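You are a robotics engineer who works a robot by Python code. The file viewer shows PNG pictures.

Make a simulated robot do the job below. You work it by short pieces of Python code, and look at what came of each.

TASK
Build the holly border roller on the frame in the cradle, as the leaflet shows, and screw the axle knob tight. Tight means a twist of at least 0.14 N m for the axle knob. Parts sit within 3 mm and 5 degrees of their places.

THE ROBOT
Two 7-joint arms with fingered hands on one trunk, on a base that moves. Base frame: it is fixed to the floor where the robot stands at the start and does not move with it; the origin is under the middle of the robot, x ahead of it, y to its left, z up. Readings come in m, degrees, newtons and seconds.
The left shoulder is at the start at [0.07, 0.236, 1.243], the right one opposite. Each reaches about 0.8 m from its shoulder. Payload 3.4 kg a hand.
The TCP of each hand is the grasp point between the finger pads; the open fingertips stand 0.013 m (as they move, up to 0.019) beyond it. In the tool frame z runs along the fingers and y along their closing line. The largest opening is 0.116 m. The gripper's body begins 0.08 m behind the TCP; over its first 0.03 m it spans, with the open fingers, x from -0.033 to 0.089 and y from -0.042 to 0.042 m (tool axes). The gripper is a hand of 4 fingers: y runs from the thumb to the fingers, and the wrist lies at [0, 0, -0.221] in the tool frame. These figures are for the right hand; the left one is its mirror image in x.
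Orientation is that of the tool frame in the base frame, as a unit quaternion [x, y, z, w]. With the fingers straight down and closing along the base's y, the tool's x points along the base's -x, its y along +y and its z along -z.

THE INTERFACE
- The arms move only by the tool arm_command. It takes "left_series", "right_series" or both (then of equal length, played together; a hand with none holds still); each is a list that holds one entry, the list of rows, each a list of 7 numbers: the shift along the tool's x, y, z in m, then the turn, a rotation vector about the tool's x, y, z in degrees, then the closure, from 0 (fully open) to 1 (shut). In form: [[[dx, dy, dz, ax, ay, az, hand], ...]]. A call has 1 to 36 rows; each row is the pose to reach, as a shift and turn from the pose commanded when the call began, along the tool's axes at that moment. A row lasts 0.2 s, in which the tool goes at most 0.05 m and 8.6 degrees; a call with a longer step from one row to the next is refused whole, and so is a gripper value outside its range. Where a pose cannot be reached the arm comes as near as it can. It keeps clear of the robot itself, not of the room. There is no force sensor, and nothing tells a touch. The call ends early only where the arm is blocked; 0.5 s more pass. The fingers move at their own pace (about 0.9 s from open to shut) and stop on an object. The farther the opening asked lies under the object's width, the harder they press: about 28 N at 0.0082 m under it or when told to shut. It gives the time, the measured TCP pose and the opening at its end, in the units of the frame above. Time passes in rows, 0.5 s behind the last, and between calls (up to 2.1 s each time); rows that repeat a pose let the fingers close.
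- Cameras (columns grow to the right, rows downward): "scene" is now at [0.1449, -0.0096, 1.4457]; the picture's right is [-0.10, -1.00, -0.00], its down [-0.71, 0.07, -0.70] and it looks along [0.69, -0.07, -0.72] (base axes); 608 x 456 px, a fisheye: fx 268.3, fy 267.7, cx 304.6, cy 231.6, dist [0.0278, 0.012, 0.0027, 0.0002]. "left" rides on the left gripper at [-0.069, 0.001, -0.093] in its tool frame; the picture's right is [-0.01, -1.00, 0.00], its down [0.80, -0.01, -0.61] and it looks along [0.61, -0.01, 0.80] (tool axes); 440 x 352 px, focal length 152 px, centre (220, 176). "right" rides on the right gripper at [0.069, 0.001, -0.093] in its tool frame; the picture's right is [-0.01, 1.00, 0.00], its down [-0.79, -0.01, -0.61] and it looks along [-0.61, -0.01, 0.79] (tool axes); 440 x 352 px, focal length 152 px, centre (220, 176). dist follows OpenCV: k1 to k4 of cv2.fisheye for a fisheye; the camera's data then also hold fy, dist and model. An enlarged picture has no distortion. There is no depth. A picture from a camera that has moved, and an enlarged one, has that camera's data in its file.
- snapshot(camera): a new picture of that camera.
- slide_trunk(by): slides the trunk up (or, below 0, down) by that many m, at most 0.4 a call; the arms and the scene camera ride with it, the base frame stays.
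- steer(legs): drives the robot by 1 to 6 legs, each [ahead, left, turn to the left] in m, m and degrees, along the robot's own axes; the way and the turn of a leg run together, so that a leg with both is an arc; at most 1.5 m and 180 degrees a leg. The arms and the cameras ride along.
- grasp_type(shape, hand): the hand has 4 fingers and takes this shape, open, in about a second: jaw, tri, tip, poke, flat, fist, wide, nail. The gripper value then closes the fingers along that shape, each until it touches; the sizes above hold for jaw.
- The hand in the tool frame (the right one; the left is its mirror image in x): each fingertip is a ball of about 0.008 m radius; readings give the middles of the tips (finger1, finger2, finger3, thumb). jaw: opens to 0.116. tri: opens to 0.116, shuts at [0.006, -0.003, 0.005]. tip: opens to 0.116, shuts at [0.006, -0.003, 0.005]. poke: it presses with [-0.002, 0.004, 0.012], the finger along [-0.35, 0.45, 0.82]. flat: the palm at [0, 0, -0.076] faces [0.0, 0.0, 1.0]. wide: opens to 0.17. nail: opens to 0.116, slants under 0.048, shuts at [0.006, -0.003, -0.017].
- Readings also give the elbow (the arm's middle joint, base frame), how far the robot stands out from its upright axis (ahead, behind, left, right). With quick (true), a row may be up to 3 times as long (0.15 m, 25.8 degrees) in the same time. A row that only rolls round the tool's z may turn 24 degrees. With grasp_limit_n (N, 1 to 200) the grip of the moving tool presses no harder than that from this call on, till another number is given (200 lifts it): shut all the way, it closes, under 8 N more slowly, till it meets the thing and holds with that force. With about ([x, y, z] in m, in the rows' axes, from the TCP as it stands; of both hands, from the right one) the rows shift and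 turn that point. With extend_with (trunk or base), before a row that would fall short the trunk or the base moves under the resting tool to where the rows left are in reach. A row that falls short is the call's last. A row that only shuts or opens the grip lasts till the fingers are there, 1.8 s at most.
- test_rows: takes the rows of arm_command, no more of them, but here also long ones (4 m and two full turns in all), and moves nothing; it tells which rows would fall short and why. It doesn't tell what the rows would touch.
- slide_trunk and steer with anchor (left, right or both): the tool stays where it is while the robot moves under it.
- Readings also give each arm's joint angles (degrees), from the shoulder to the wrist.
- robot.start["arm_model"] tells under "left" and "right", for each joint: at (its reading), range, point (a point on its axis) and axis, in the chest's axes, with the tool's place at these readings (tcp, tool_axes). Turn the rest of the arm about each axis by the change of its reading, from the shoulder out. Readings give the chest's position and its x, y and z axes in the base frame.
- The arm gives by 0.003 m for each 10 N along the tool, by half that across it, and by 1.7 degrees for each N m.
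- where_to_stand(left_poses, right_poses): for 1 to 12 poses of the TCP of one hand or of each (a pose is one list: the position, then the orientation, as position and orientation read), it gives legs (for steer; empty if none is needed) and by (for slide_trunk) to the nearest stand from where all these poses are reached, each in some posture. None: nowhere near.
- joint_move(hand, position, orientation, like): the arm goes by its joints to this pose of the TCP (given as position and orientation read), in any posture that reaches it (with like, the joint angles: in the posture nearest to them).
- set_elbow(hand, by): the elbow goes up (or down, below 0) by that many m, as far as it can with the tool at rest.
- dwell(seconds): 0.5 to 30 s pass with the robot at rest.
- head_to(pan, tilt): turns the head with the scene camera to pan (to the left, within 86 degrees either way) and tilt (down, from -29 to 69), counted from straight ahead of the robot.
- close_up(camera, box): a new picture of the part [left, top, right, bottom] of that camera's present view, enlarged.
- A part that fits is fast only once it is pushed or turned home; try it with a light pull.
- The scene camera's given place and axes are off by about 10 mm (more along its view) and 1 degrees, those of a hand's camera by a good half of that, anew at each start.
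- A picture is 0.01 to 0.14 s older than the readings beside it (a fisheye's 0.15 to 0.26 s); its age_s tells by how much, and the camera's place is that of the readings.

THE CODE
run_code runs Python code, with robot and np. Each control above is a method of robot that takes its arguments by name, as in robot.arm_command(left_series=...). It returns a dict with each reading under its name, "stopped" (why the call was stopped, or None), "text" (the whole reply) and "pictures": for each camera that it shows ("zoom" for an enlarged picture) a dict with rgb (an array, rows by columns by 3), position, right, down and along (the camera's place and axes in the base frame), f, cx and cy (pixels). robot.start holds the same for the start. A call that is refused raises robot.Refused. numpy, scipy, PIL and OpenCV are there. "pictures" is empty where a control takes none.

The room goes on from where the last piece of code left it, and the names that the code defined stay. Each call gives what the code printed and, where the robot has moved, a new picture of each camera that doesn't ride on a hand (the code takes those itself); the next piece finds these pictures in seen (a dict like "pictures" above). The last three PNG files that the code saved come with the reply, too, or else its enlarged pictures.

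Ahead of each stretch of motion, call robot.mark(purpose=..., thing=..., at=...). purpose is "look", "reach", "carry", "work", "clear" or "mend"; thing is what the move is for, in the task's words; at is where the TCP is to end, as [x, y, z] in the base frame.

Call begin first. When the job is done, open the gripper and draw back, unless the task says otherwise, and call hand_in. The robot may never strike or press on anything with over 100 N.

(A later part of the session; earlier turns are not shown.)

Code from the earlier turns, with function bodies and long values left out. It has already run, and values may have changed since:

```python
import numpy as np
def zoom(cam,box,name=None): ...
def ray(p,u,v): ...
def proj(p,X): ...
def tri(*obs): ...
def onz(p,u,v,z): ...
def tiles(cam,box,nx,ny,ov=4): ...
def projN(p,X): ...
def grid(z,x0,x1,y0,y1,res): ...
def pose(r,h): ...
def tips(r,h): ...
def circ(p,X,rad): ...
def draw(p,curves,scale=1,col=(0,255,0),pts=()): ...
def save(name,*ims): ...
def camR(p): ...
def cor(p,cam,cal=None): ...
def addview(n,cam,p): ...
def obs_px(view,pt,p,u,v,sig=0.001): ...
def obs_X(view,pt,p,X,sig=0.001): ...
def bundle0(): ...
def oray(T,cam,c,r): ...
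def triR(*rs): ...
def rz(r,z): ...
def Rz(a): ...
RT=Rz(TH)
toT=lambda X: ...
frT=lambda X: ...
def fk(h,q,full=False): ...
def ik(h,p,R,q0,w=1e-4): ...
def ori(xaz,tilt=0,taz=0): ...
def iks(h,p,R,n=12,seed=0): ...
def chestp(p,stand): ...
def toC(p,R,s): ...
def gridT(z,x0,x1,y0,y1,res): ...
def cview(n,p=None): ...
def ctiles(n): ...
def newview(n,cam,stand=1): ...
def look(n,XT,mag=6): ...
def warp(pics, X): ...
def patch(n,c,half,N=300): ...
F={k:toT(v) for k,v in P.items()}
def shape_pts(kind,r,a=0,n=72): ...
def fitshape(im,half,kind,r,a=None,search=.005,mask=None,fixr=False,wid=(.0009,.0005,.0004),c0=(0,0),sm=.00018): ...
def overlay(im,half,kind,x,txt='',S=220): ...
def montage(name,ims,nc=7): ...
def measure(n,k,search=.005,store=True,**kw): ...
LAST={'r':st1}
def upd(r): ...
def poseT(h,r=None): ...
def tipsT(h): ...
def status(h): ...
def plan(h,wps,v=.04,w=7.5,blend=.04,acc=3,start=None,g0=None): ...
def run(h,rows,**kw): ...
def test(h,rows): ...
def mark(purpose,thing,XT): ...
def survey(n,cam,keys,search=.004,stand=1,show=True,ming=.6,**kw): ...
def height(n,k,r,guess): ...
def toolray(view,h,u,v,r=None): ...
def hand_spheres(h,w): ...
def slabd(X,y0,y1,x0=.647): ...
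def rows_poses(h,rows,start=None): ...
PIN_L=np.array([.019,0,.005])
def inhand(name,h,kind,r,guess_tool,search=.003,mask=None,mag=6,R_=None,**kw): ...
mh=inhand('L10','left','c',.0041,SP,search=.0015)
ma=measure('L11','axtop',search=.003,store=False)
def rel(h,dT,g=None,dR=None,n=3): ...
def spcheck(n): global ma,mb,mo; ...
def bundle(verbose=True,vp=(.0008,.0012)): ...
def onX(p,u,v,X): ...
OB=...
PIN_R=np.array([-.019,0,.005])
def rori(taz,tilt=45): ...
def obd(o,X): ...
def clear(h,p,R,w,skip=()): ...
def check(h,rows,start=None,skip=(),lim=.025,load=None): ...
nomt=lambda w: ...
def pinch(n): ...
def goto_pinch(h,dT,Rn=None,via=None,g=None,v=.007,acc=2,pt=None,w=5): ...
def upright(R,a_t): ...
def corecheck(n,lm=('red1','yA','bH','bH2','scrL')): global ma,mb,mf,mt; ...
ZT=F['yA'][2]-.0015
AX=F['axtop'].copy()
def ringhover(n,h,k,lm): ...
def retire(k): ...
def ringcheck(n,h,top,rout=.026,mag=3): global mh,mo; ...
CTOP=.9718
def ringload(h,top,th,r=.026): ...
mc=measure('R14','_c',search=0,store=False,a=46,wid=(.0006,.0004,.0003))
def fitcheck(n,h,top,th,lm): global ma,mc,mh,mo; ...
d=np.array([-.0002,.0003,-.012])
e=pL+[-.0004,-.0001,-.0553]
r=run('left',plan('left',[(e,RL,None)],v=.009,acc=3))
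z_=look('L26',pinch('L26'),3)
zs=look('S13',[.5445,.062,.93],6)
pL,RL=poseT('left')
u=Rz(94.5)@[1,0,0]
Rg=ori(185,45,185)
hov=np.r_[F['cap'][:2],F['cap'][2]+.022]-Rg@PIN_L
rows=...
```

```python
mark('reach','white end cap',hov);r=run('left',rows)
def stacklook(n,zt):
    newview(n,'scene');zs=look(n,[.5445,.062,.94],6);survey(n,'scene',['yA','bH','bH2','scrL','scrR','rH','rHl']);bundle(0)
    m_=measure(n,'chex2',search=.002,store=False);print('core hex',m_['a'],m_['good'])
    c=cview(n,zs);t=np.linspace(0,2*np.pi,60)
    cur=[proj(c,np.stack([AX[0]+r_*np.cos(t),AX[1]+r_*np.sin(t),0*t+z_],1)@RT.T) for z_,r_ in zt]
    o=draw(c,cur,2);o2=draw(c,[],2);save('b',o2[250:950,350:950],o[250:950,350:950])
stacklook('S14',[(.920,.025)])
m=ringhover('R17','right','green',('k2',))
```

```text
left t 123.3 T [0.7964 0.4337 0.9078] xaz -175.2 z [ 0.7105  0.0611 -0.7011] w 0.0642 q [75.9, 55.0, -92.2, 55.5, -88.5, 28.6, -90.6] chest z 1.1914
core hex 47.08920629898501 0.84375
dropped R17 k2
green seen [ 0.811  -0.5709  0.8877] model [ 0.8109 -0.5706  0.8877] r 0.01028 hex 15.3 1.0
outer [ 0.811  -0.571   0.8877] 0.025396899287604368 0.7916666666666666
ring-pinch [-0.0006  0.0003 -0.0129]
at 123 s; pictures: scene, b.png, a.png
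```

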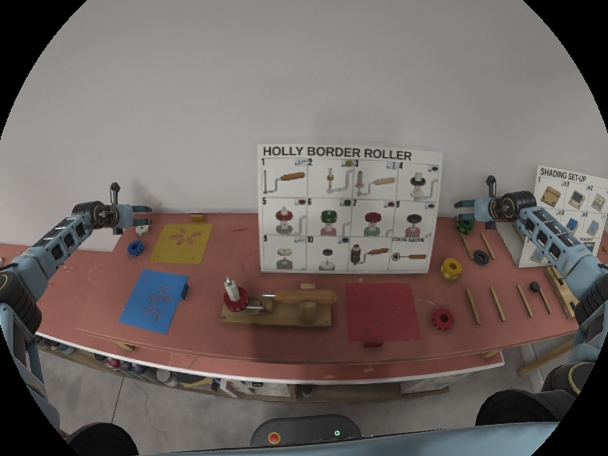

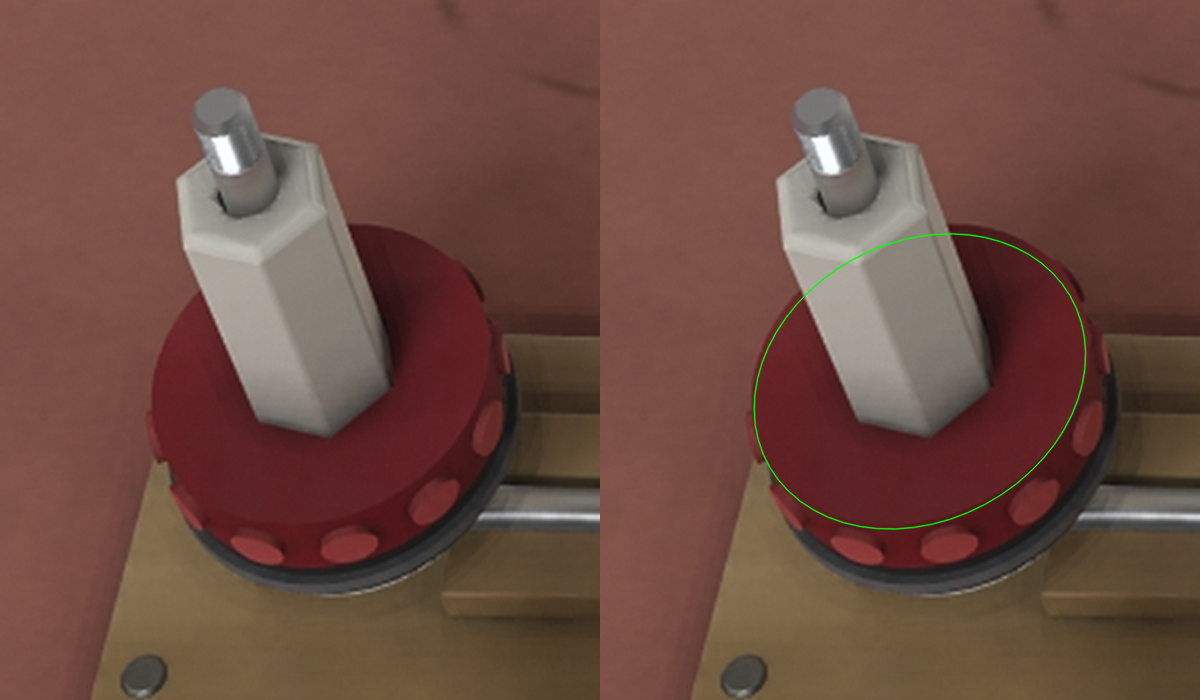

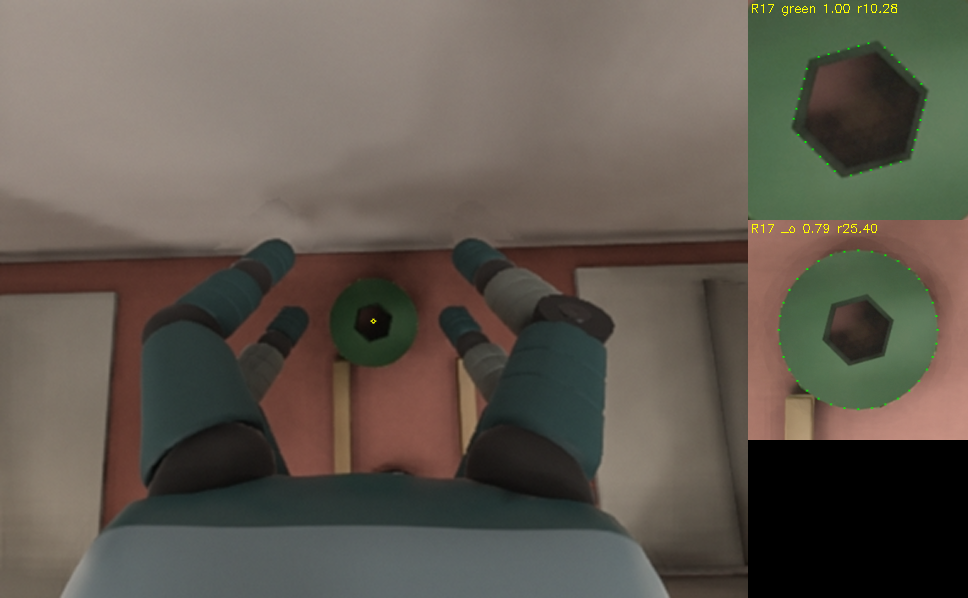

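```python
d=m['X']-pinch('R17');d[2]-=.009
rows,e=goto_pinch('right',d,via=[0,0,.012]);rows=rows+[rows[-1][:6]+[.47],rows[-1][:6]+[.68]]
mark('reach','green holly ring',e);r=run('right',rows,grasp_limit_n=15);print(np.array(r['right_fingertips']),r['chest position'])
retire('green');ringcheck('R18','right',.009,.025)
CH=47.4
pR,RR=poseT('right');ctr=PIN_R+RR.T@(mh['X']-pinch('R18'))
rot=(CH-mh['a'])%60+60;Rf=Rz(rot)@RR;print(rot)
e=np.r_[AX[:2],CTOP+.004+.028]-Rf@ctr
rows=plan('right',[(pR+[-.01,0,.035],RR,None),([.67,-.51,1.01],Rz(10)@RR,None),([.625,-.27,1.06],Rz(45)@RR,None),([.57,-.03,1.07],Rz(rot-5)@RR,None),(e+[0,0,.045],Rf,None),(e+[0,0,.02],Rf,None),(e,Rf,None)],v=[.018,.04,.045,.045,.028,.012,.008])
check('right',rows,load=ringload('right',.009,.028));test('right',rows)
```

```text
right t 126.5 T [ 0.8211 -0.5712  0.8956] xaz -2.1 z [ 0.6755 -0.0203 -0.7371] w 0.0386 q [50.5, 69.0, -60.1, 70.8, -107.8, 36.3, -78.5] chest z 1.1914
[[ 0.0189  0.0262  0.0046]
 [-0.0189  0.0317  0.0051]
 [-0.0192 -0.0326  0.0055]
 [ 0.0193 -0.027   0.0045]] [0.1776, -0.0462, 1.1914]
hex [ 0.8103 -0.572   0.8904] r 0.01023 a 16.3 1.0 outer [ 0.8103 -0.572   0.8904] 0.02519 0.92 pinch [ 0.8095 -0.5716  0.8814] cam [ 0.8082 -0.5737  1.0175]
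91.1269217998745
clearance {'wall': 0.0145, 'axle': 0.0146, 's1': 0.0195, 'corep': 0.0239, 'L_axle': -0.0065, 'L_s1': 0.0048, 'L_corep': 0.0062}
29 rows: every row is in reach
right fingertips at the last pose, as now bent (base frame): [[0.51, 0.273, 1.02], [0.525, 0.248, 0.994], [0.464, 0.228, 0.995], [0.461, 0.257, 1.02]]
at 127 s; pictures: scene, a.png
```

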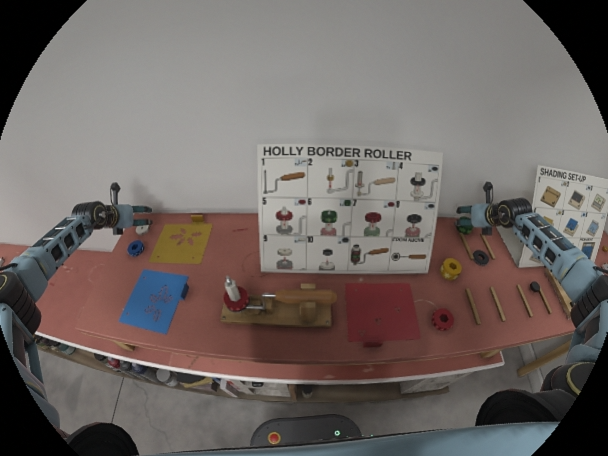

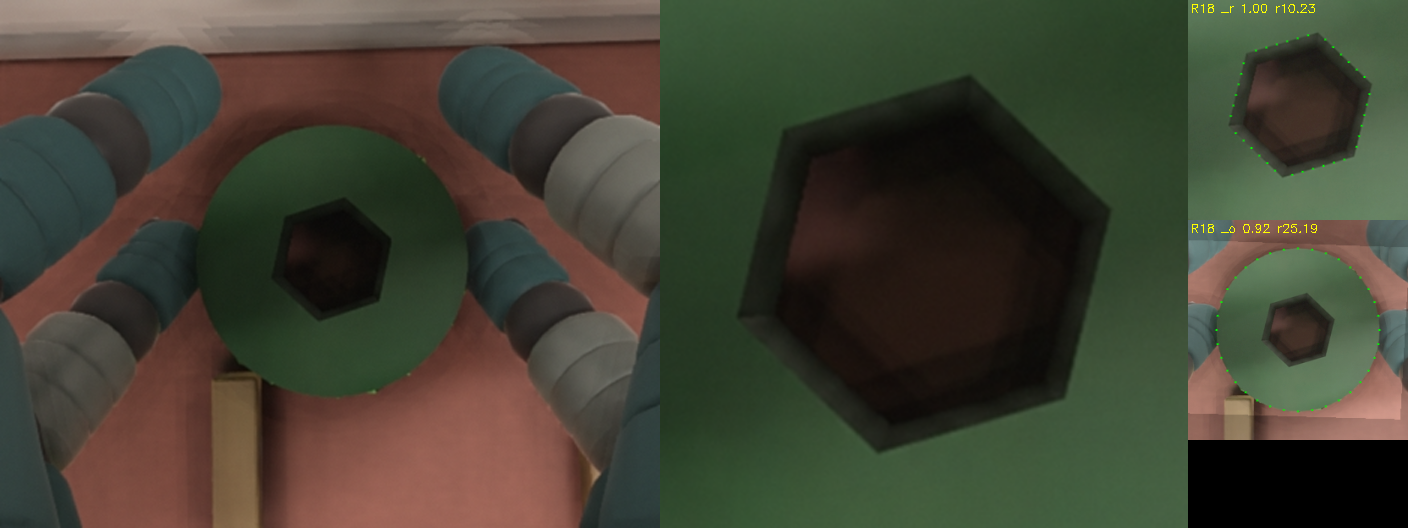

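```python
ctr=PIN_R+RR.T@(mh['X']-pinch('R18')-[0,0,.0013]);e=np.r_[AX[:2],CTOP+.004+.028]-Rf@ctr
rows=plan('right',[(pR+[0,0,.028],RR,None),(pR+[-.02,.004,.06],RR,None),([.67,-.51,1.015],Rz(10)@RR,None),([.625,-.27,1.06],Rz(45)@RR,None),([.57,-.03,1.07],Rz(rot-5)@RR,None),(e+[0,0,.045],Rf,None),(e+[0,0,.02],Rf,None),(e,Rf,None)],v=[.012,.025,.04,.045,.045,.028,.012,.008])
check('right',rows);print(len(rows))
mark('carry','green holly ring',e);r=run('right',rows);print(np.array(r['right_fingertips']))
fitcheck('R19','right',.0077,.028,('yA','bH','bH2','yB'))
```

```text
clearance {'wall': 0.0137, 'axle': 0.0149, 's1': 0.0194}
31
right t 133.9 T [0.5479 0.0734 1.0108] xaz 88.7 z [ 0.006   0.6765 -0.7364] w 0.0383 q [66.3, 19.0, -69.5, 106.7, -106.7, 64.9, -92.5] chest z 1.1918
[[ 0.0189  0.0262  0.0046]
 [-0.0195  0.0308  0.0045]
 [-0.0189 -0.0302  0.0047]
 [ 0.0193 -0.027   0.0045]]
hole [0.5471 0.0641 1.0034] r 10.33 a 48.0 good 1.00
outer [0.5471 0.0641 1.0034] r 25.38 a 0.0 good 0.91
core [0.5454 0.0628 0.9706] r 10.00 a 47.7 good 0.78
axle [0.5452 0.0624 0.9939] r 3.05 a 0.0 good 1.00
pinch [0.5464 0.0631 0.9957] cam [0.549  0.0625 1.1318]
at 134 s; pictures: scene, a.png
```

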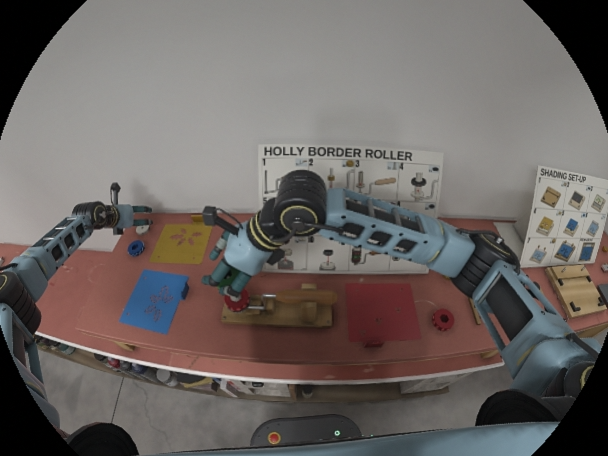

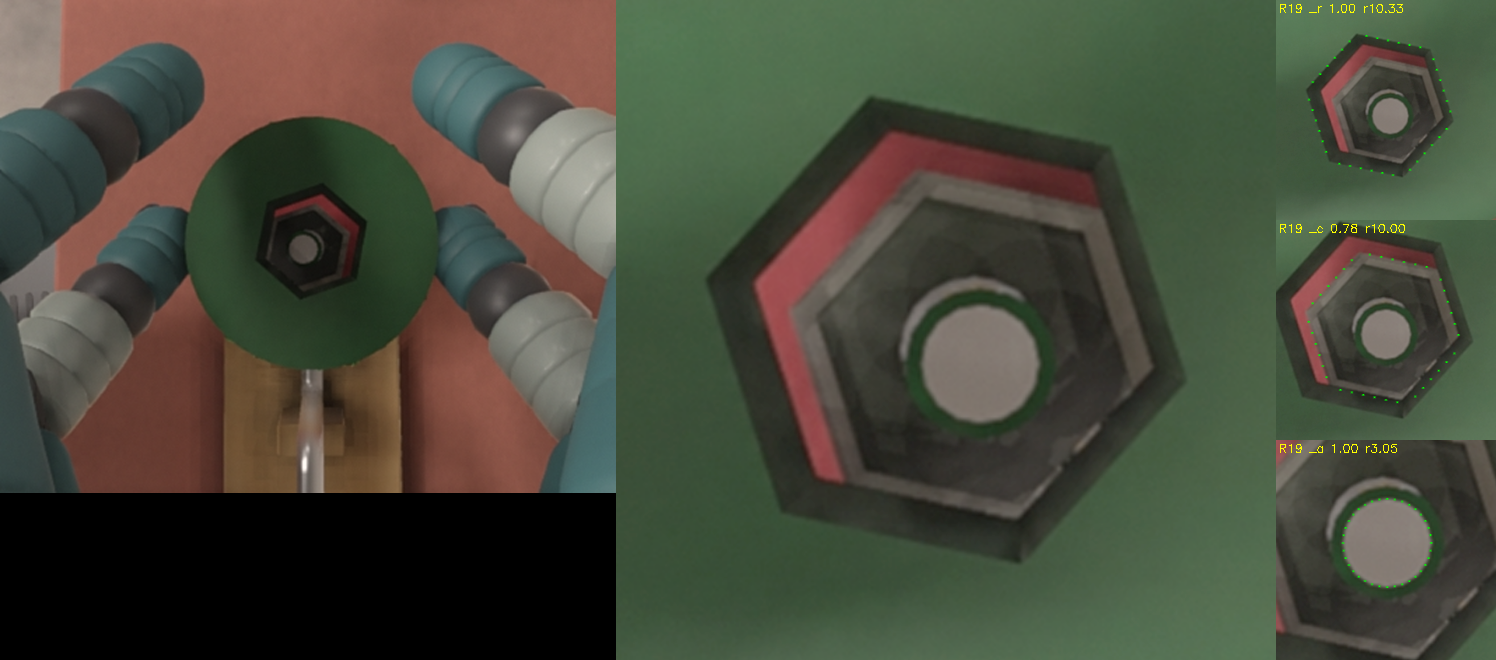

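```python
d=(ma['X']+mc['X'])/2-mh['X'];d[2]=-.013;print(d)
rows,e=goto_pinch('right',d,via=[0,0,.012],v=[.0012,.0035])
mark('carry','green holly ring',e);r=run('right',rows);print(np.array(r['right_fingertips']),r['chest position'])
fitcheck('R20','right',.0077,.028,('yA','bH','bH2','yB'))
```

```text
[-0.0018 -0.0015 -0.013 ]
right t 135.9 T [0.5436 0.0712 1.0014] xaz 88.6 z [ 0.0076  0.675  -0.7377] w 0.0383 q [65.1, 20.0, -70.4, 107.8, -107.8, 63.8, -92.5] chest z 1.1918
[[ 0.0189  0.0262  0.0046]
 [-0.0195  0.0308  0.0045]
 [-0.0189 -0.0302  0.0047]
 [ 0.0193 -0.027   0.0045]] [0.1767, -0.0434, 1.1918]
hole [0.5436 0.0609 0.9918] r 10.34 a 48.1 good 1.00
outer [0.5436 0.0609 0.9918] r 25.38 a 0.0 good 0.90
core [0.5437 0.0617 0.9706] r 9.95 a 47.9 good 0.81
axle [0.5435 0.062  0.9939] r 3.01 a 0.0 good 1.00
pinch [0.5429 0.06   0.9841] cam [0.5453 0.0592 1.1202]
at 136 s; pictures: scene, a.png
```

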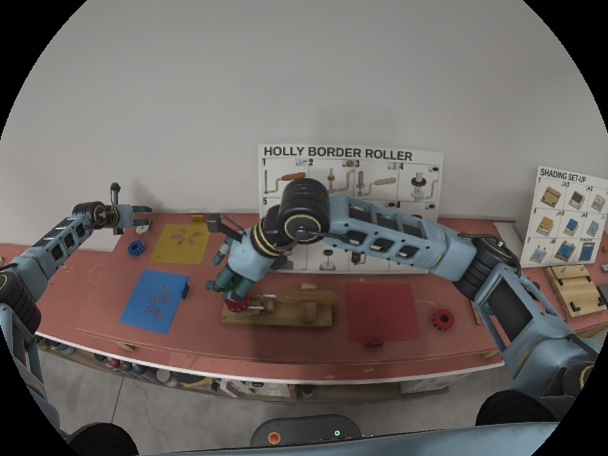

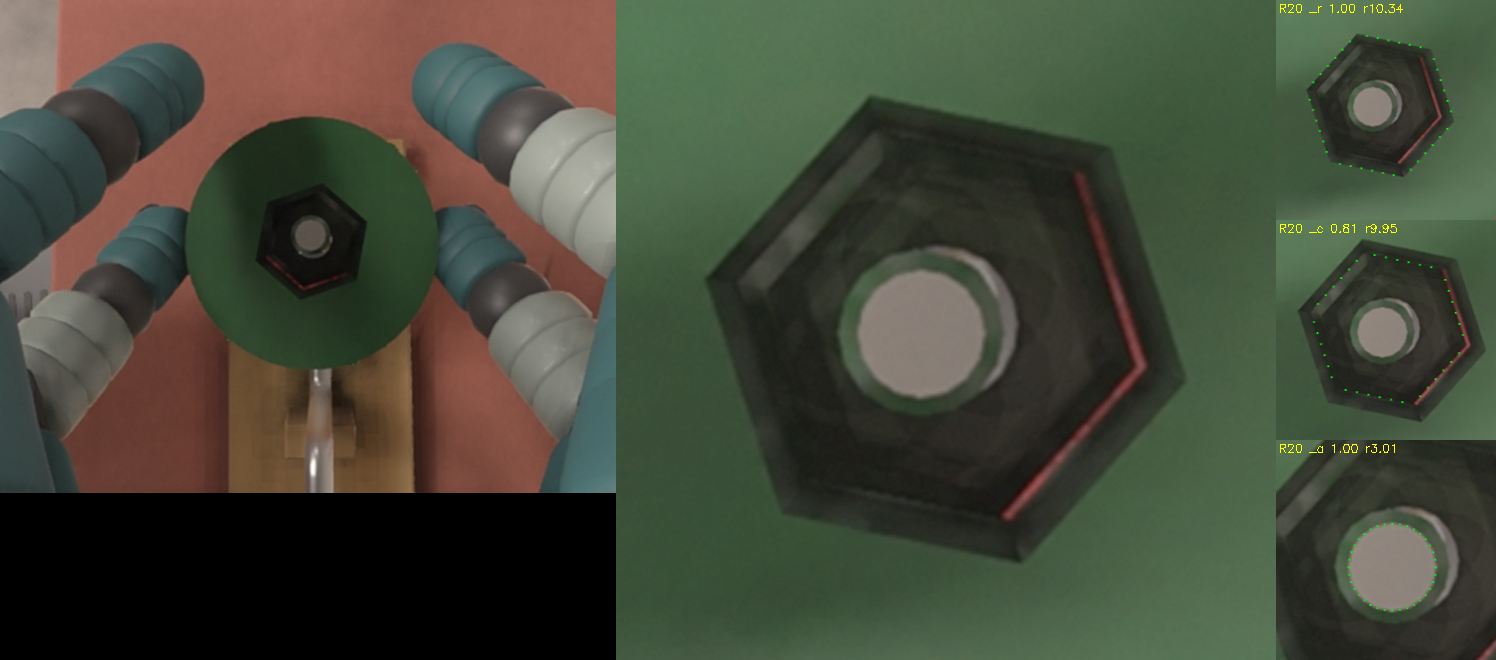

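```python
pR,RR=poseT('right');e=pR+[.0006,.0012,-.0415];mark('carry','green holly ring',e)
r=run('right',plan('right',[(pR+[.0005,.0009,-.003],RR,None),(e,RR,None)],v=[.002,.008],acc=2));print(np.array(r['right_fingertips']),r['chest position'])
fitcheck('R21','right',.0077,.028,('yA','bH','bH2','yB','scrL'))
newview('S15','scene');zs=look('S15',[.5445,.062,.93],6);save('b',zs['rgb'])
```

```text
right t 138.2 T [0.5452 0.0729 0.9583] xaz 88.7 z [ 0.006   0.6765 -0.7364] w 0.0383 q [61.4, 20.2, -73.5, 105.5, -111.0, 59.6, -95.0] chest z 1.1918
[[ 0.0189  0.0262  0.0046]
 [-0.0195  0.0308  0.0045]
 [-0.0189 -0.0302  0.0047]
 [ 0.0193 -0.027   0.0045]] [0.1768, -0.0436, 1.1918]
hole [0.5438 0.0639 0.9507] r 10.78 a 48.1 good 0.65
outer [0.5453 0.063  0.9507] r 25.37 a 0.0 good 0.92
core [0.5452 0.0627 0.9706] r 10.12 a 47.9 good 1.00
axle [0.545  0.0625 0.9939] r 2.98 a 0.0 good 0.98
pinch [0.5446 0.0621 0.943 ] cam [0.5471 0.0615 1.0791]
at 138 s; pictures: scene, a.png, b.png
```

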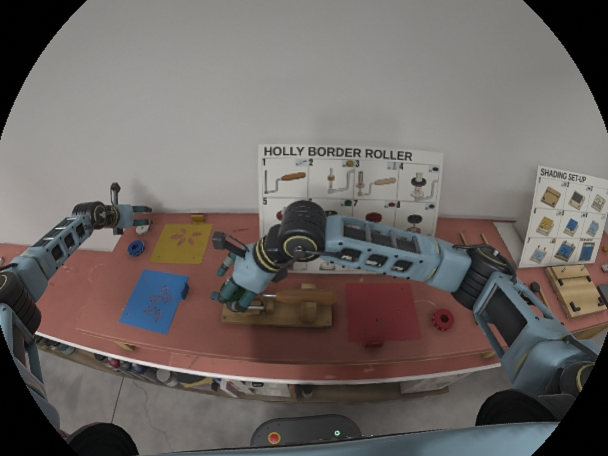

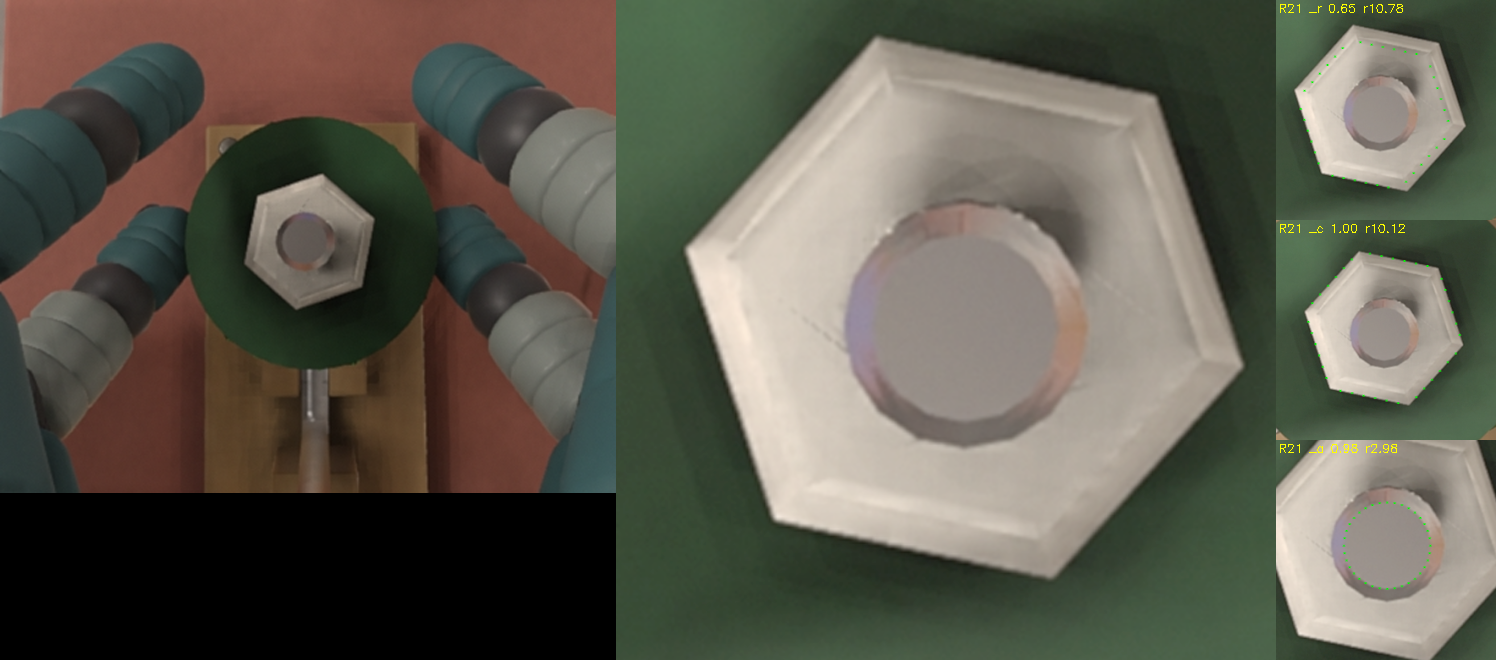

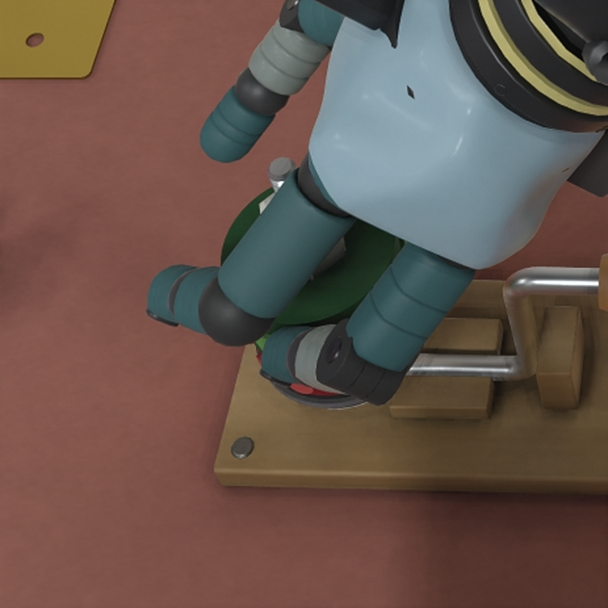

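```python
CH=47.9
OB['stack']=('cyl',np.r_[AX[:2],.949],.026)
STAND=[*toT(LAST['r']['chest position']),5.8];qR=np.array(LAST['r']['right_joint angles']);pR,RR=poseT('right')
for g_ in (130,140,190,200,210,220,240,250,260):
    R=rori(g_,42.3);p=np.r_[F['red2'][:2],.87]-R@PIN_R;q=qR.copy();es=0
    for s_ in np.linspace(.1,1,10):
        pm=pR+(p-pR)*s_+np.array([.08,0,.09])*np.sin(np.pi*s_);q,e1=ik('right',*toC(pm,rori(268+(g_-268)*s_,42.3),STAND),q);es=max(es,e1)
    c=clear('right',p,R,.068,skip=('red2',));k=min(c,key=c.get);print(g_,k,round(float(c[k]),3),q.round(0),round(es,4),round(e1,4))
```

```text
130 table 0.023 [ 106.   60. -145.  142. -143.   96.   58.] 0.0196 0.0085
140 table 0.023 [ 104.   63. -145.  142. -151.   93.   49.] 0.0302 0.0217
190 table 0.023 [  84.  116. -126.  142. -159.   28.  -36.] 0.0295 0.0232
200 table 0.023 [  68.  115. -112.  142. -154.   20.  -43.] 0.0172 0.0101
210 table 0.023 [  98.  126. -131.  141. -117.   31.  -96.] 0.0041 0.0
220 table 0.023 [  45.  115.  -89.  137.  -86.    8. -117.] 0.0 0.0
240 table 0.023 [  50.  111.  -89.  127.  -47.   27. -169.] 0.0 0.0
250 table 0.023 [  74.  108. -106.  122.  -54.   41. -170.] 0.0 0.0
260 table 0.023 [ 114.  112. -135.  117.  -65.   60. -170.] 0.0 0.0
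at 138 s; pictures: none, as the robot has not moved
```

```python
u=Rz(268)@[1,0,0]
def torings(g_):
    Rg=rori(g_,42.3);hov=np.r_[F['red2'][:2],F['red2'][2]+.018]-Rg@PIN_R
    return hov,Rg,[[0,0,0,0,0,0,.44]]+plan('right',[(pR+u*.015+[0,0,.03],RR,.42),([.555,-.02,1.03],rori(264,42.3),.41),([.575,-.24,1.0],rori((g_+264)/2-6,42.3),.41),(hov+[.012,.01,.03],Rg,.41),(hov,Rg,.41)],v=[.018,.035,.042,.035,.014],g0=.44)
for g_ in (218,224,230):
    hov,Rg,rows=torings(g_);check('right',rows)
    dn=rows[-1][:];dn[:3]=list(np.array(dn[:3])+RR.T@[0,0,-.023]);test('right',rows+[dn])
```

```text
clearance {'red2': 0.0167, 'corep': 0.0205, 'stack': 0.0061}
22 rows: right hand would fall short: row 16 (row 16: joint 4 at its end (1 is at the shoulder); short by 0.032 m and 4.0 degrees; another posture of the arm reaches the last pose; with extend_with the robot looks for a place from which the rows are in reach)
right fingertips at the last pose, as now bent (base frame): [[0.651, -0.196, 0.895], [0.64, -0.222, 0.87], [0.588, -0.189, 0.869], [0.607, -0.168, 0.895]]
clearance {'red2': 0.0167, 'corep': 0.0205, 'stack': 0.0061}
22 rows: every row is in reach
right fingertips at the last pose, as now bent (base frame): [[0.65, -0.192, 0.895], [0.642, -0.22, 0.87], [0.586, -0.192, 0.869], [0.603, -0.169, 0.895]]
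clearance {'red2': 0.0168, 'corep': 0.0205, 'stack': 0.0061}
22 rows: every row is in reach
right fingertips at the last pose, as now bent (base frame): [[0.648, -0.189, 0.895], [0.643, -0.217, 0.87], [0.585, -0.195, 0.869], [0.6, -0.17, 0.895]]
at 138 s; pictures: scene
```

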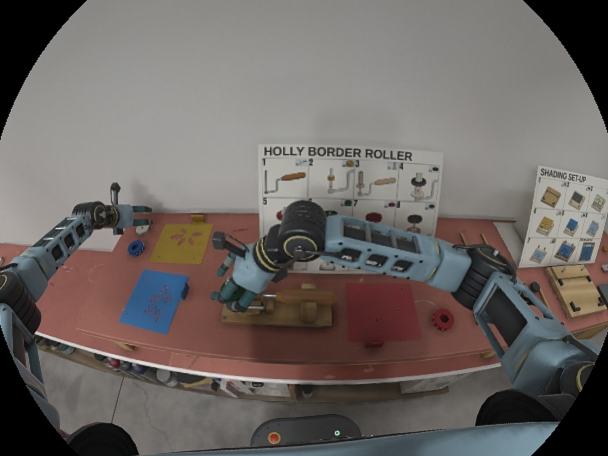

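```python
Rg=rori(231,42.3);hov=np.r_[F['red2'][:2],F['red2'][2]+.018]-Rg@PIN_R
rows=[[0,0,0,0,0,0,.44]]+plan('right',[(pR+u*.015+[0,0,.03],RR,.42),([.56,-.02,1.03],rori(264,42.3),.41),([.585,-.25,.995],rori(243,42.3),.41),(hov+[.018,.008,.028],Rg,.41),(hov,Rg,.41)],v=[.018,.035,.04,.03,.014],g0=.44)
check('right',rows);test('right',rows)
mark('reach','second red berry ring',hov);r=run('right',rows)
stacklook('S16',[(.949,.025)])
m=ringhover('R22','right','red2',('rH','rHl','yel'))
```

```text
clearance {'red2': 0.0168, 'corep': 0.0205, 'stack': 0.0061}
22 rows: every row is in reach
right fingertips at the last pose, as now bent (base frame): [[0.648, -0.188, 0.918], [0.643, -0.216, 0.893], [0.585, -0.195, 0.892], [0.599, -0.17, 0.918]]
right t 145.9 T [ 0.5193 -0.389   0.9085] xaz 51.1 z [ 0.423   0.5224 -0.7404] w 0.0683 q [51.3, 117.2, -88.1, 134.7, -54.5, 21.3, -153.5] chest z 1.1901
core hex 48.07402993216794 0.8125
red2 seen [ 0.5124 -0.3961  0.874 ] model [ 0.5123 -0.3961  0.874 ] r 0.01028 hex 41.6 0.84375
outer [ 0.5125 -0.3961  0.874 ] 0.025497716599047614 0.71875
ring-pinch [ 0.001   0.0015 -0.0191]
at 146 s; pictures: scene, b.png, a.png
```

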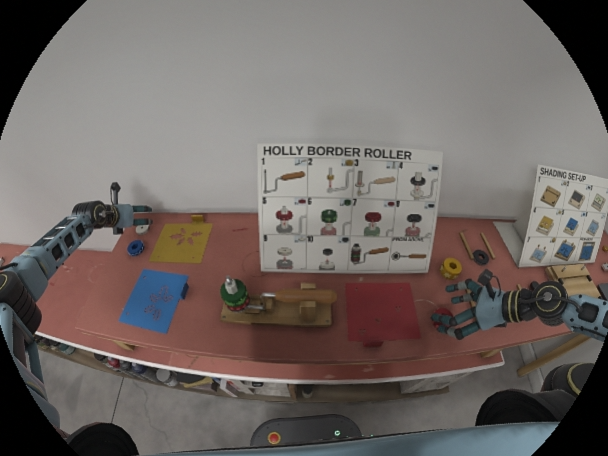

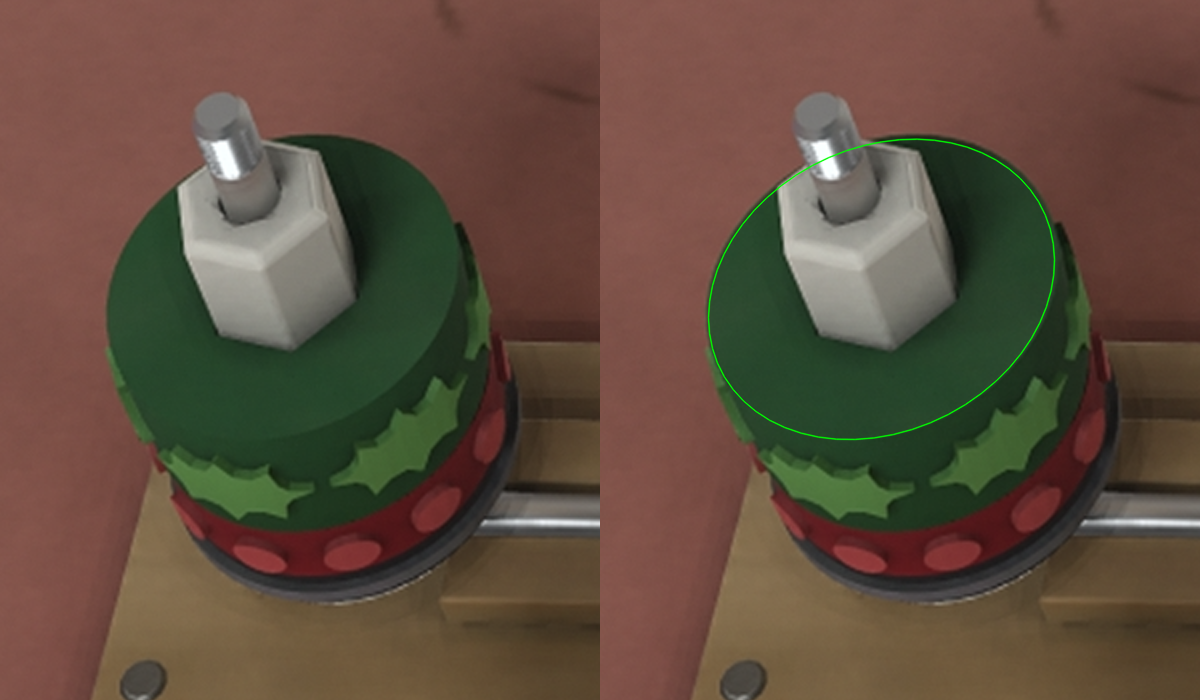

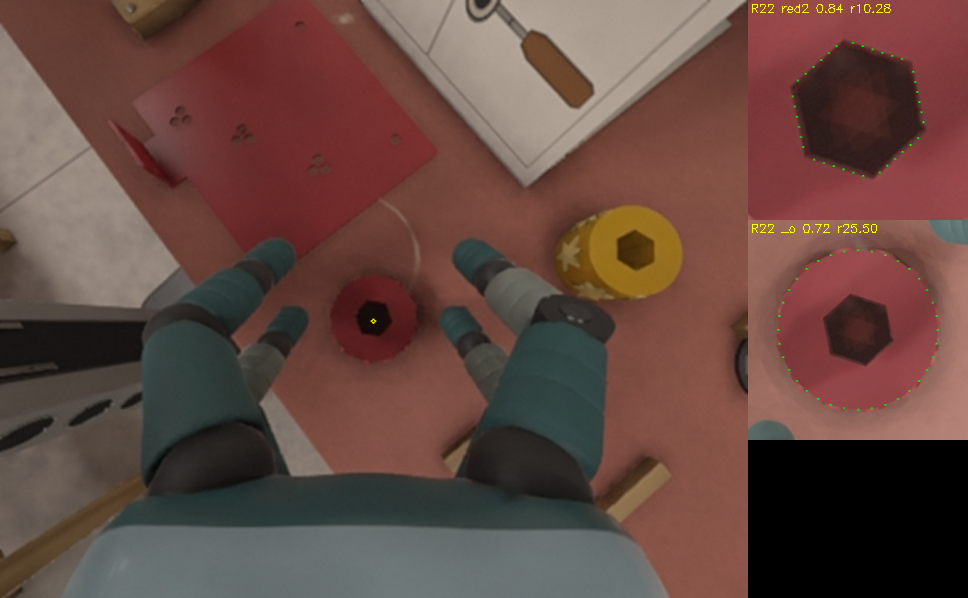

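```python
d=m['X']-pinch('R22');d[2]-=.0045
rows,e=goto_pinch('right',d,via=[0,0,.012]);rows=rows+[rows[-1][:6]+[.47],rows[-1][:6]+[.68]]
mark('reach','second red berry ring',e);r=run('right',rows,grasp_limit_n=15);print(np.array(r['right_fingertips']),r['chest position'])
retire('red2');ringcheck('R23','right',.004,.0254)
CH=48.0
pR,RR=poseT('right');ctr=PIN_R+RR.T@(mh['X']-pinch('R23'))
rot=(CH-mh['a'])%60;Rf=Rz(rot)@RR;print(rot)
e=np.r_[AX[:2],CTOP+.004+.014]-Rf@ctr
rows=plan('right',[(pR+[.006,0,.025],RR,None),([.575,-.33,.975],Rz(3)@RR,None),([.60,-.18,1.04],Rz(rot)@RR,None),([.565,0.,1.06],Rf,None),(e+[0,0,.045],Rf,None),(e+[0,0,.02],Rf,None),(e,Rf,None)],v=[.015,.033,.042,.042,.028,.012,.008])
check('right',rows,load=ringload('right',.004,.014));dn=rows[-1][:];dn[:3]=list(np.array(dn[:3])+RR.T@[0,0,-.027]);test('right',rows+[dn])
```

```text
right t 148.9 T [ 0.518  -0.3868  0.8873] xaz 51.1 z [ 0.423   0.5224 -0.7404] w 0.0394 q [50.1, 113.2, -90.8, 132.2, -55.5, 18.0, -154.7] chest z 1.1912
[[ 0.0185  0.0248  0.005 ]
 [-0.0198  0.0322  0.0054]
 [-0.0189 -0.0324  0.005 ]
 [ 0.0188 -0.0266  0.0051]] [0.1771, -0.0453, 1.1912]
hex [ 0.5129 -0.3961  0.8734] r 0.01036 a 42.1 1.0 outer [ 0.5129 -0.3961  0.8734] 0.02554 0.77 pinch [ 0.5133 -0.3955  0.8694] cam [ 0.5141 -0.3966  1.0055]
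5.851503187702242
clearance {'axle': 0.014, 'corep': 0.0174, 'L_axle': 0.0068, 'L_corep': 0.0106}
25 rows: every row is in reach
right fingertips at the last pose, as now bent (base frame): [[0.526, 0.261, 0.982], [0.526, 0.232, 0.957], [0.464, 0.248, 0.957], [0.477, 0.273, 0.982]]
at 149 s; pictures: scene, a.png
```

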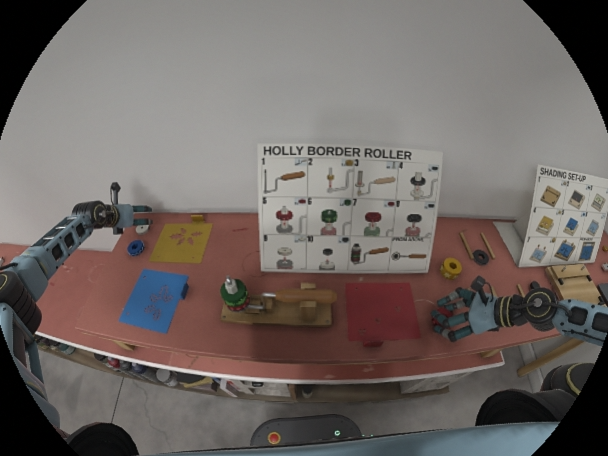

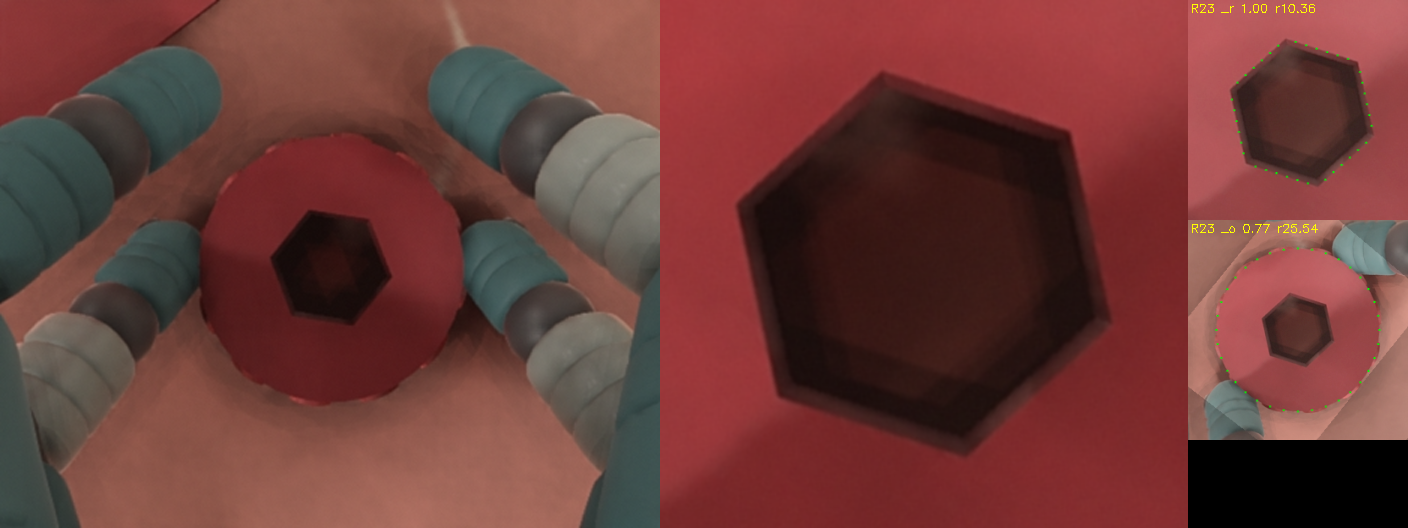

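```python
mark('carry','second red berry ring',e);r=run('right',rows);print(np.array(r['right_fingertips']))
fitcheck('R24','right',.004,.014,('yA','bH','bH2','yB'))
```

```text
right t 154.9 T [0.5521 0.0731 1.0009] xaz 56.7 z [ 0.3713  0.561  -0.7399] w 0.0389 q [64.5, 14.4, -74.7, 115.7, -138.4, 76.3, -47.0] chest z 1.1921
[[ 0.0189  0.0258  0.0049]
 [-0.0193  0.0305  0.0048]
 [-0.0195 -0.0305  0.0051]
 [ 0.0187 -0.0277  0.0051]]
hole [0.5462 0.063  0.9883] r 10.34 a 48.1 good 1.00
outer [0.5462 0.063  0.9883] r 25.42 a 0.0 good 0.62
core [0.5452 0.0624 0.9706] r 9.90 a 48.3 good 0.80
axle [0.545  0.0622 0.9939] r 3.00 a 0.0 good 1.00
pinch [0.5463 0.0638 0.9843] cam [0.5471 0.0626 1.1204]
at 155 s; pictures: scene, a.png
```

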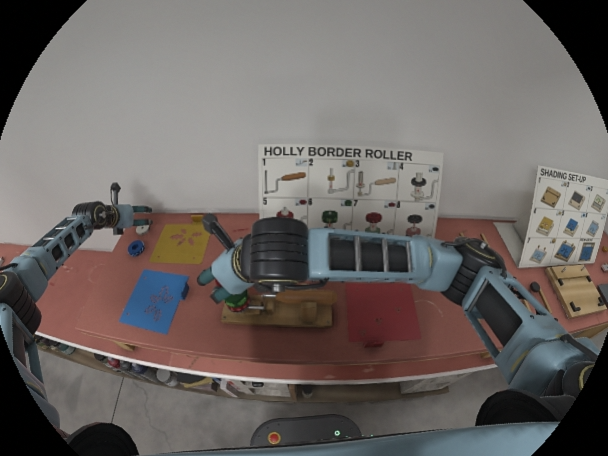

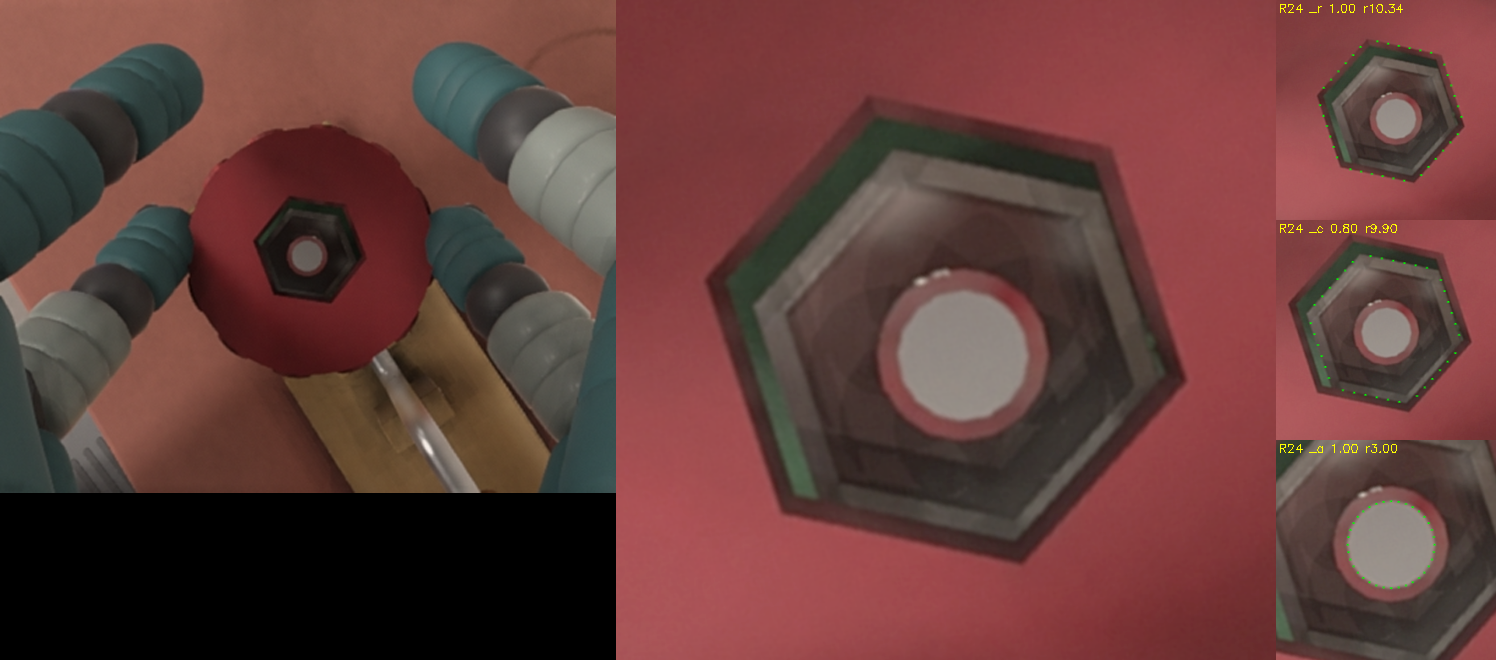

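```python
d=np.array([-.0008,-.0003,-.010])
rows,e=goto_pinch('right',d,via=[0,0,.009],v=[.0012,.0035])
mark('carry','second red berry ring',e);r=run('right',rows);print(np.array(r['right_fingertips']),r['chest position'])
fitcheck('R25','right',.004,.014,('yA','bH','bH2','yB'))
```

```text
right t 156.6 T [0.5513 0.0719 0.9898] xaz 56.7 z [ 0.3719  0.5634 -0.7377] w 0.0389 q [63.5, 15.1, -75.7, 116.0, -139.7, 75.2, -46.8] chest z 1.1921
[[ 0.0189  0.0258  0.0049]
 [-0.0193  0.0305  0.0048]
 [-0.0195 -0.0305  0.0051]
 [ 0.0187 -0.0277  0.0051]] [0.178, -0.0441, 1.1921]
hole [0.545  0.0614 0.9783] r 10.31 a 48.1 good 1.00
outer [0.545  0.0614 0.9783] r 25.42 a 0.0 good 0.64
core [0.5449 0.0622 0.9706] r 10.18 a 48.5 good 0.80
axle [0.5449 0.0622 0.9939] r 2.96 a 0.0 good 1.00
pinch [0.5452 0.0622 0.9743] cam [0.546  0.061  1.1104]
at 157 s; pictures: scene, a.png
```

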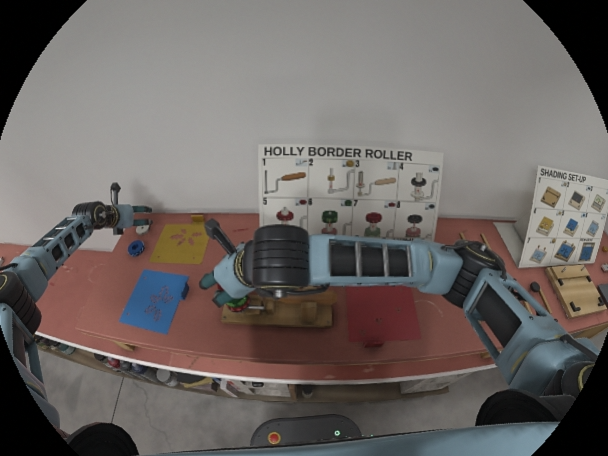

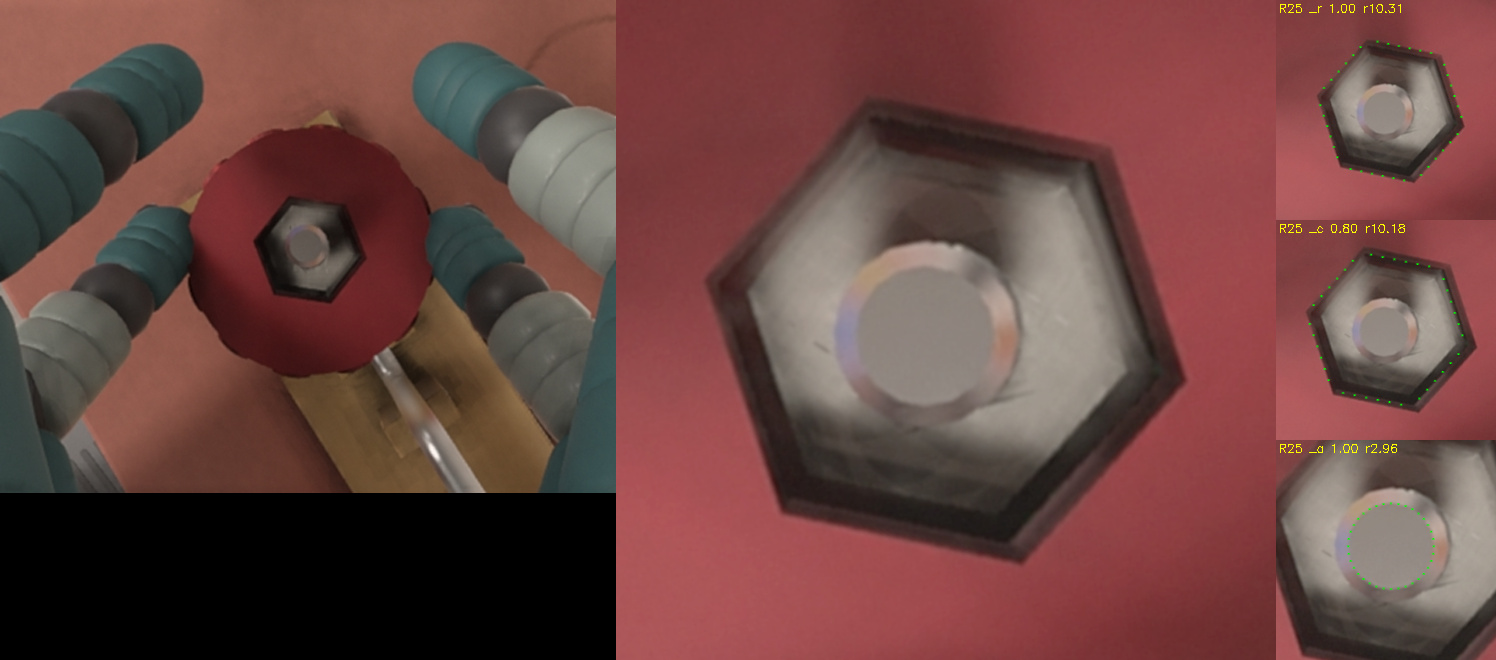

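```python
d=np.array([0,.0005,-.0148]);mark('carry','second red berry ring',poseT('right')[0]+d)
r=run('right',rel('right',d,n=5));print(np.array(r['right_fingertips']),r['chest position'])
fitcheck('R26','right',.004,.014,('yA','bH','bH2','yB'))
OB['stack']=('cyl',np.r_[AX[:2],.963],.026)
for k in list(OB):
    if k[0]=='s' and k[1:].isdigit(): OB[k]=('box',[OB[k][1][0],OB[k][1][1]+.0012,ZT],[OB[k][2][0],OB[k][2][1]+.0012,ZT+.007])
pR,RR=poseT('right');u=Rz(237)@[1,0,0]
def tok2(g_,g=.45):
    Rg=rori(g_,42.3);hov=np.r_[F['k2'][:2],F['k2'][2]+.02]-Rg@PIN_R
    return hov,Rg,[[0,0,0,0,0,0,.44]]+plan('right',[(pR+u*.012+[0,0,.028],RR,.43),([.56,-.01,1.035],RR,g),([.625,-.27,1.02],rori(222,42.3),g),([.655,-.49,.97],Rg,g),(hov+[-.004,.008,.028],Rg,g),(hov,Rg,g)],v=[.018,.035,.045,.042,.03,.014],g0=.44)
for g_ in (210,215,220,225):
    hov,Rg,rows=tok2(g_);p=np.r_[F['k2'][:2],ZT+.009]-Rg@PIN_R
    q,e1=ik('right',*toC(p,Rg,STAND),np.array([55,92,-85,87,-48,23,-142.]))
    print(g_,q.round(0),[{k:round(float(v),4) for k,v in clear('right',p,Rg,w,('k2',)).items() if v<.02} for w in (.064,.046)])
    dn=rows[-1][:];dn[:3]=list(np.array(dn[:3])+RR.T@[0,0,-.022]);test('right',rows+[dn])
```

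```text
right t 158.0 T [0.5521 0.0723 0.9749] xaz 56.8 z [ 0.3727  0.5619 -0.7385] w 0.0389 q [62.2, 15.4, -77.2, 115.3, -141.6, 73.5, -46.7] chest z 1.1921
[[ 0.0189  0.0258  0.0049]
 [-0.0193  0.0305  0.0048]
 [-0.0195 -0.0305  0.0051]
 [ 0.0187 -0.0277  0.0051]] [0.178, -0.0441, 1.1921]
hole [0.5451 0.0621 0.963 ] r 10.68 a 48.0 good 1.00
outer [0.5454 0.0623 0.963 ] r 25.44 a 0.0 good 0.60
core [0.5452 0.0621 0.9706] r 10.07 a 48.1 good 1.00
axle [0.5452 0.0621 0.9939] r 2.94 a 0.0 good 0.97
pinch [0.5456 0.063  0.959 ] cam [0.5465 0.0618 1.0952]
210 [  57.   89.  -83.   79.  -43.   36. -154.] [{'s1': 0.0087, 's2': 0.0001}, {'s1': 0.0043, 's2': 0.0046}]
26 rows: every row is in reach
right fingertips at the last pose, as now bent (base frame): [[0.883, -0.315, 0.895], [0.868, -0.339, 0.869], [0.821, -0.299, 0.869], [0.843, -0.28, 0.895]]
215 [  57.   87.  -82.   75.  -40.   41. -161.] [{'s1': 0.0117, 's2': 0.0014}, {'s1': 0.0066, 's2': 0.0053}]
26 rows: every row is in reach
right fingertips at the last pose, as now bent (base frame): [[0.882, -0.311, 0.895], [0.87, -0.337, 0.869], [0.82, -0.301, 0.869], [0.839, -0.28, 0.895]]
220 [  55.   85.  -79.   71.  -39.   46. -167.] [{'s1': 0.0144, 's2': 0.0026}, {'s1': 0.0089, 's2': 0.0062}]
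26 rows: every row is in reach
right fingertips at the last pose, as now bent (base frame): [[0.882, -0.308, 0.895], [0.872, -0.335, 0.869], [0.818, -0.303, 0.869], [0.836, -0.281, 0.895]]
225 [  38.   82.  -58.   66.  -43.   54. -170.] [{'s1': 0.017, 's2': 0.0042}, {'s1': 0.0113, 's2': 0.0073}]
26 rows: every row is in reach
right fingertips at the last pose, as now bent (base frame): [[0.881, -0.305, 0.895], [0.873, -0.332, 0.869], [0.817, -0.306, 0.869], [0.833, -0.282, 0.895]]
at 158 s; pictures: scene, a.png
```

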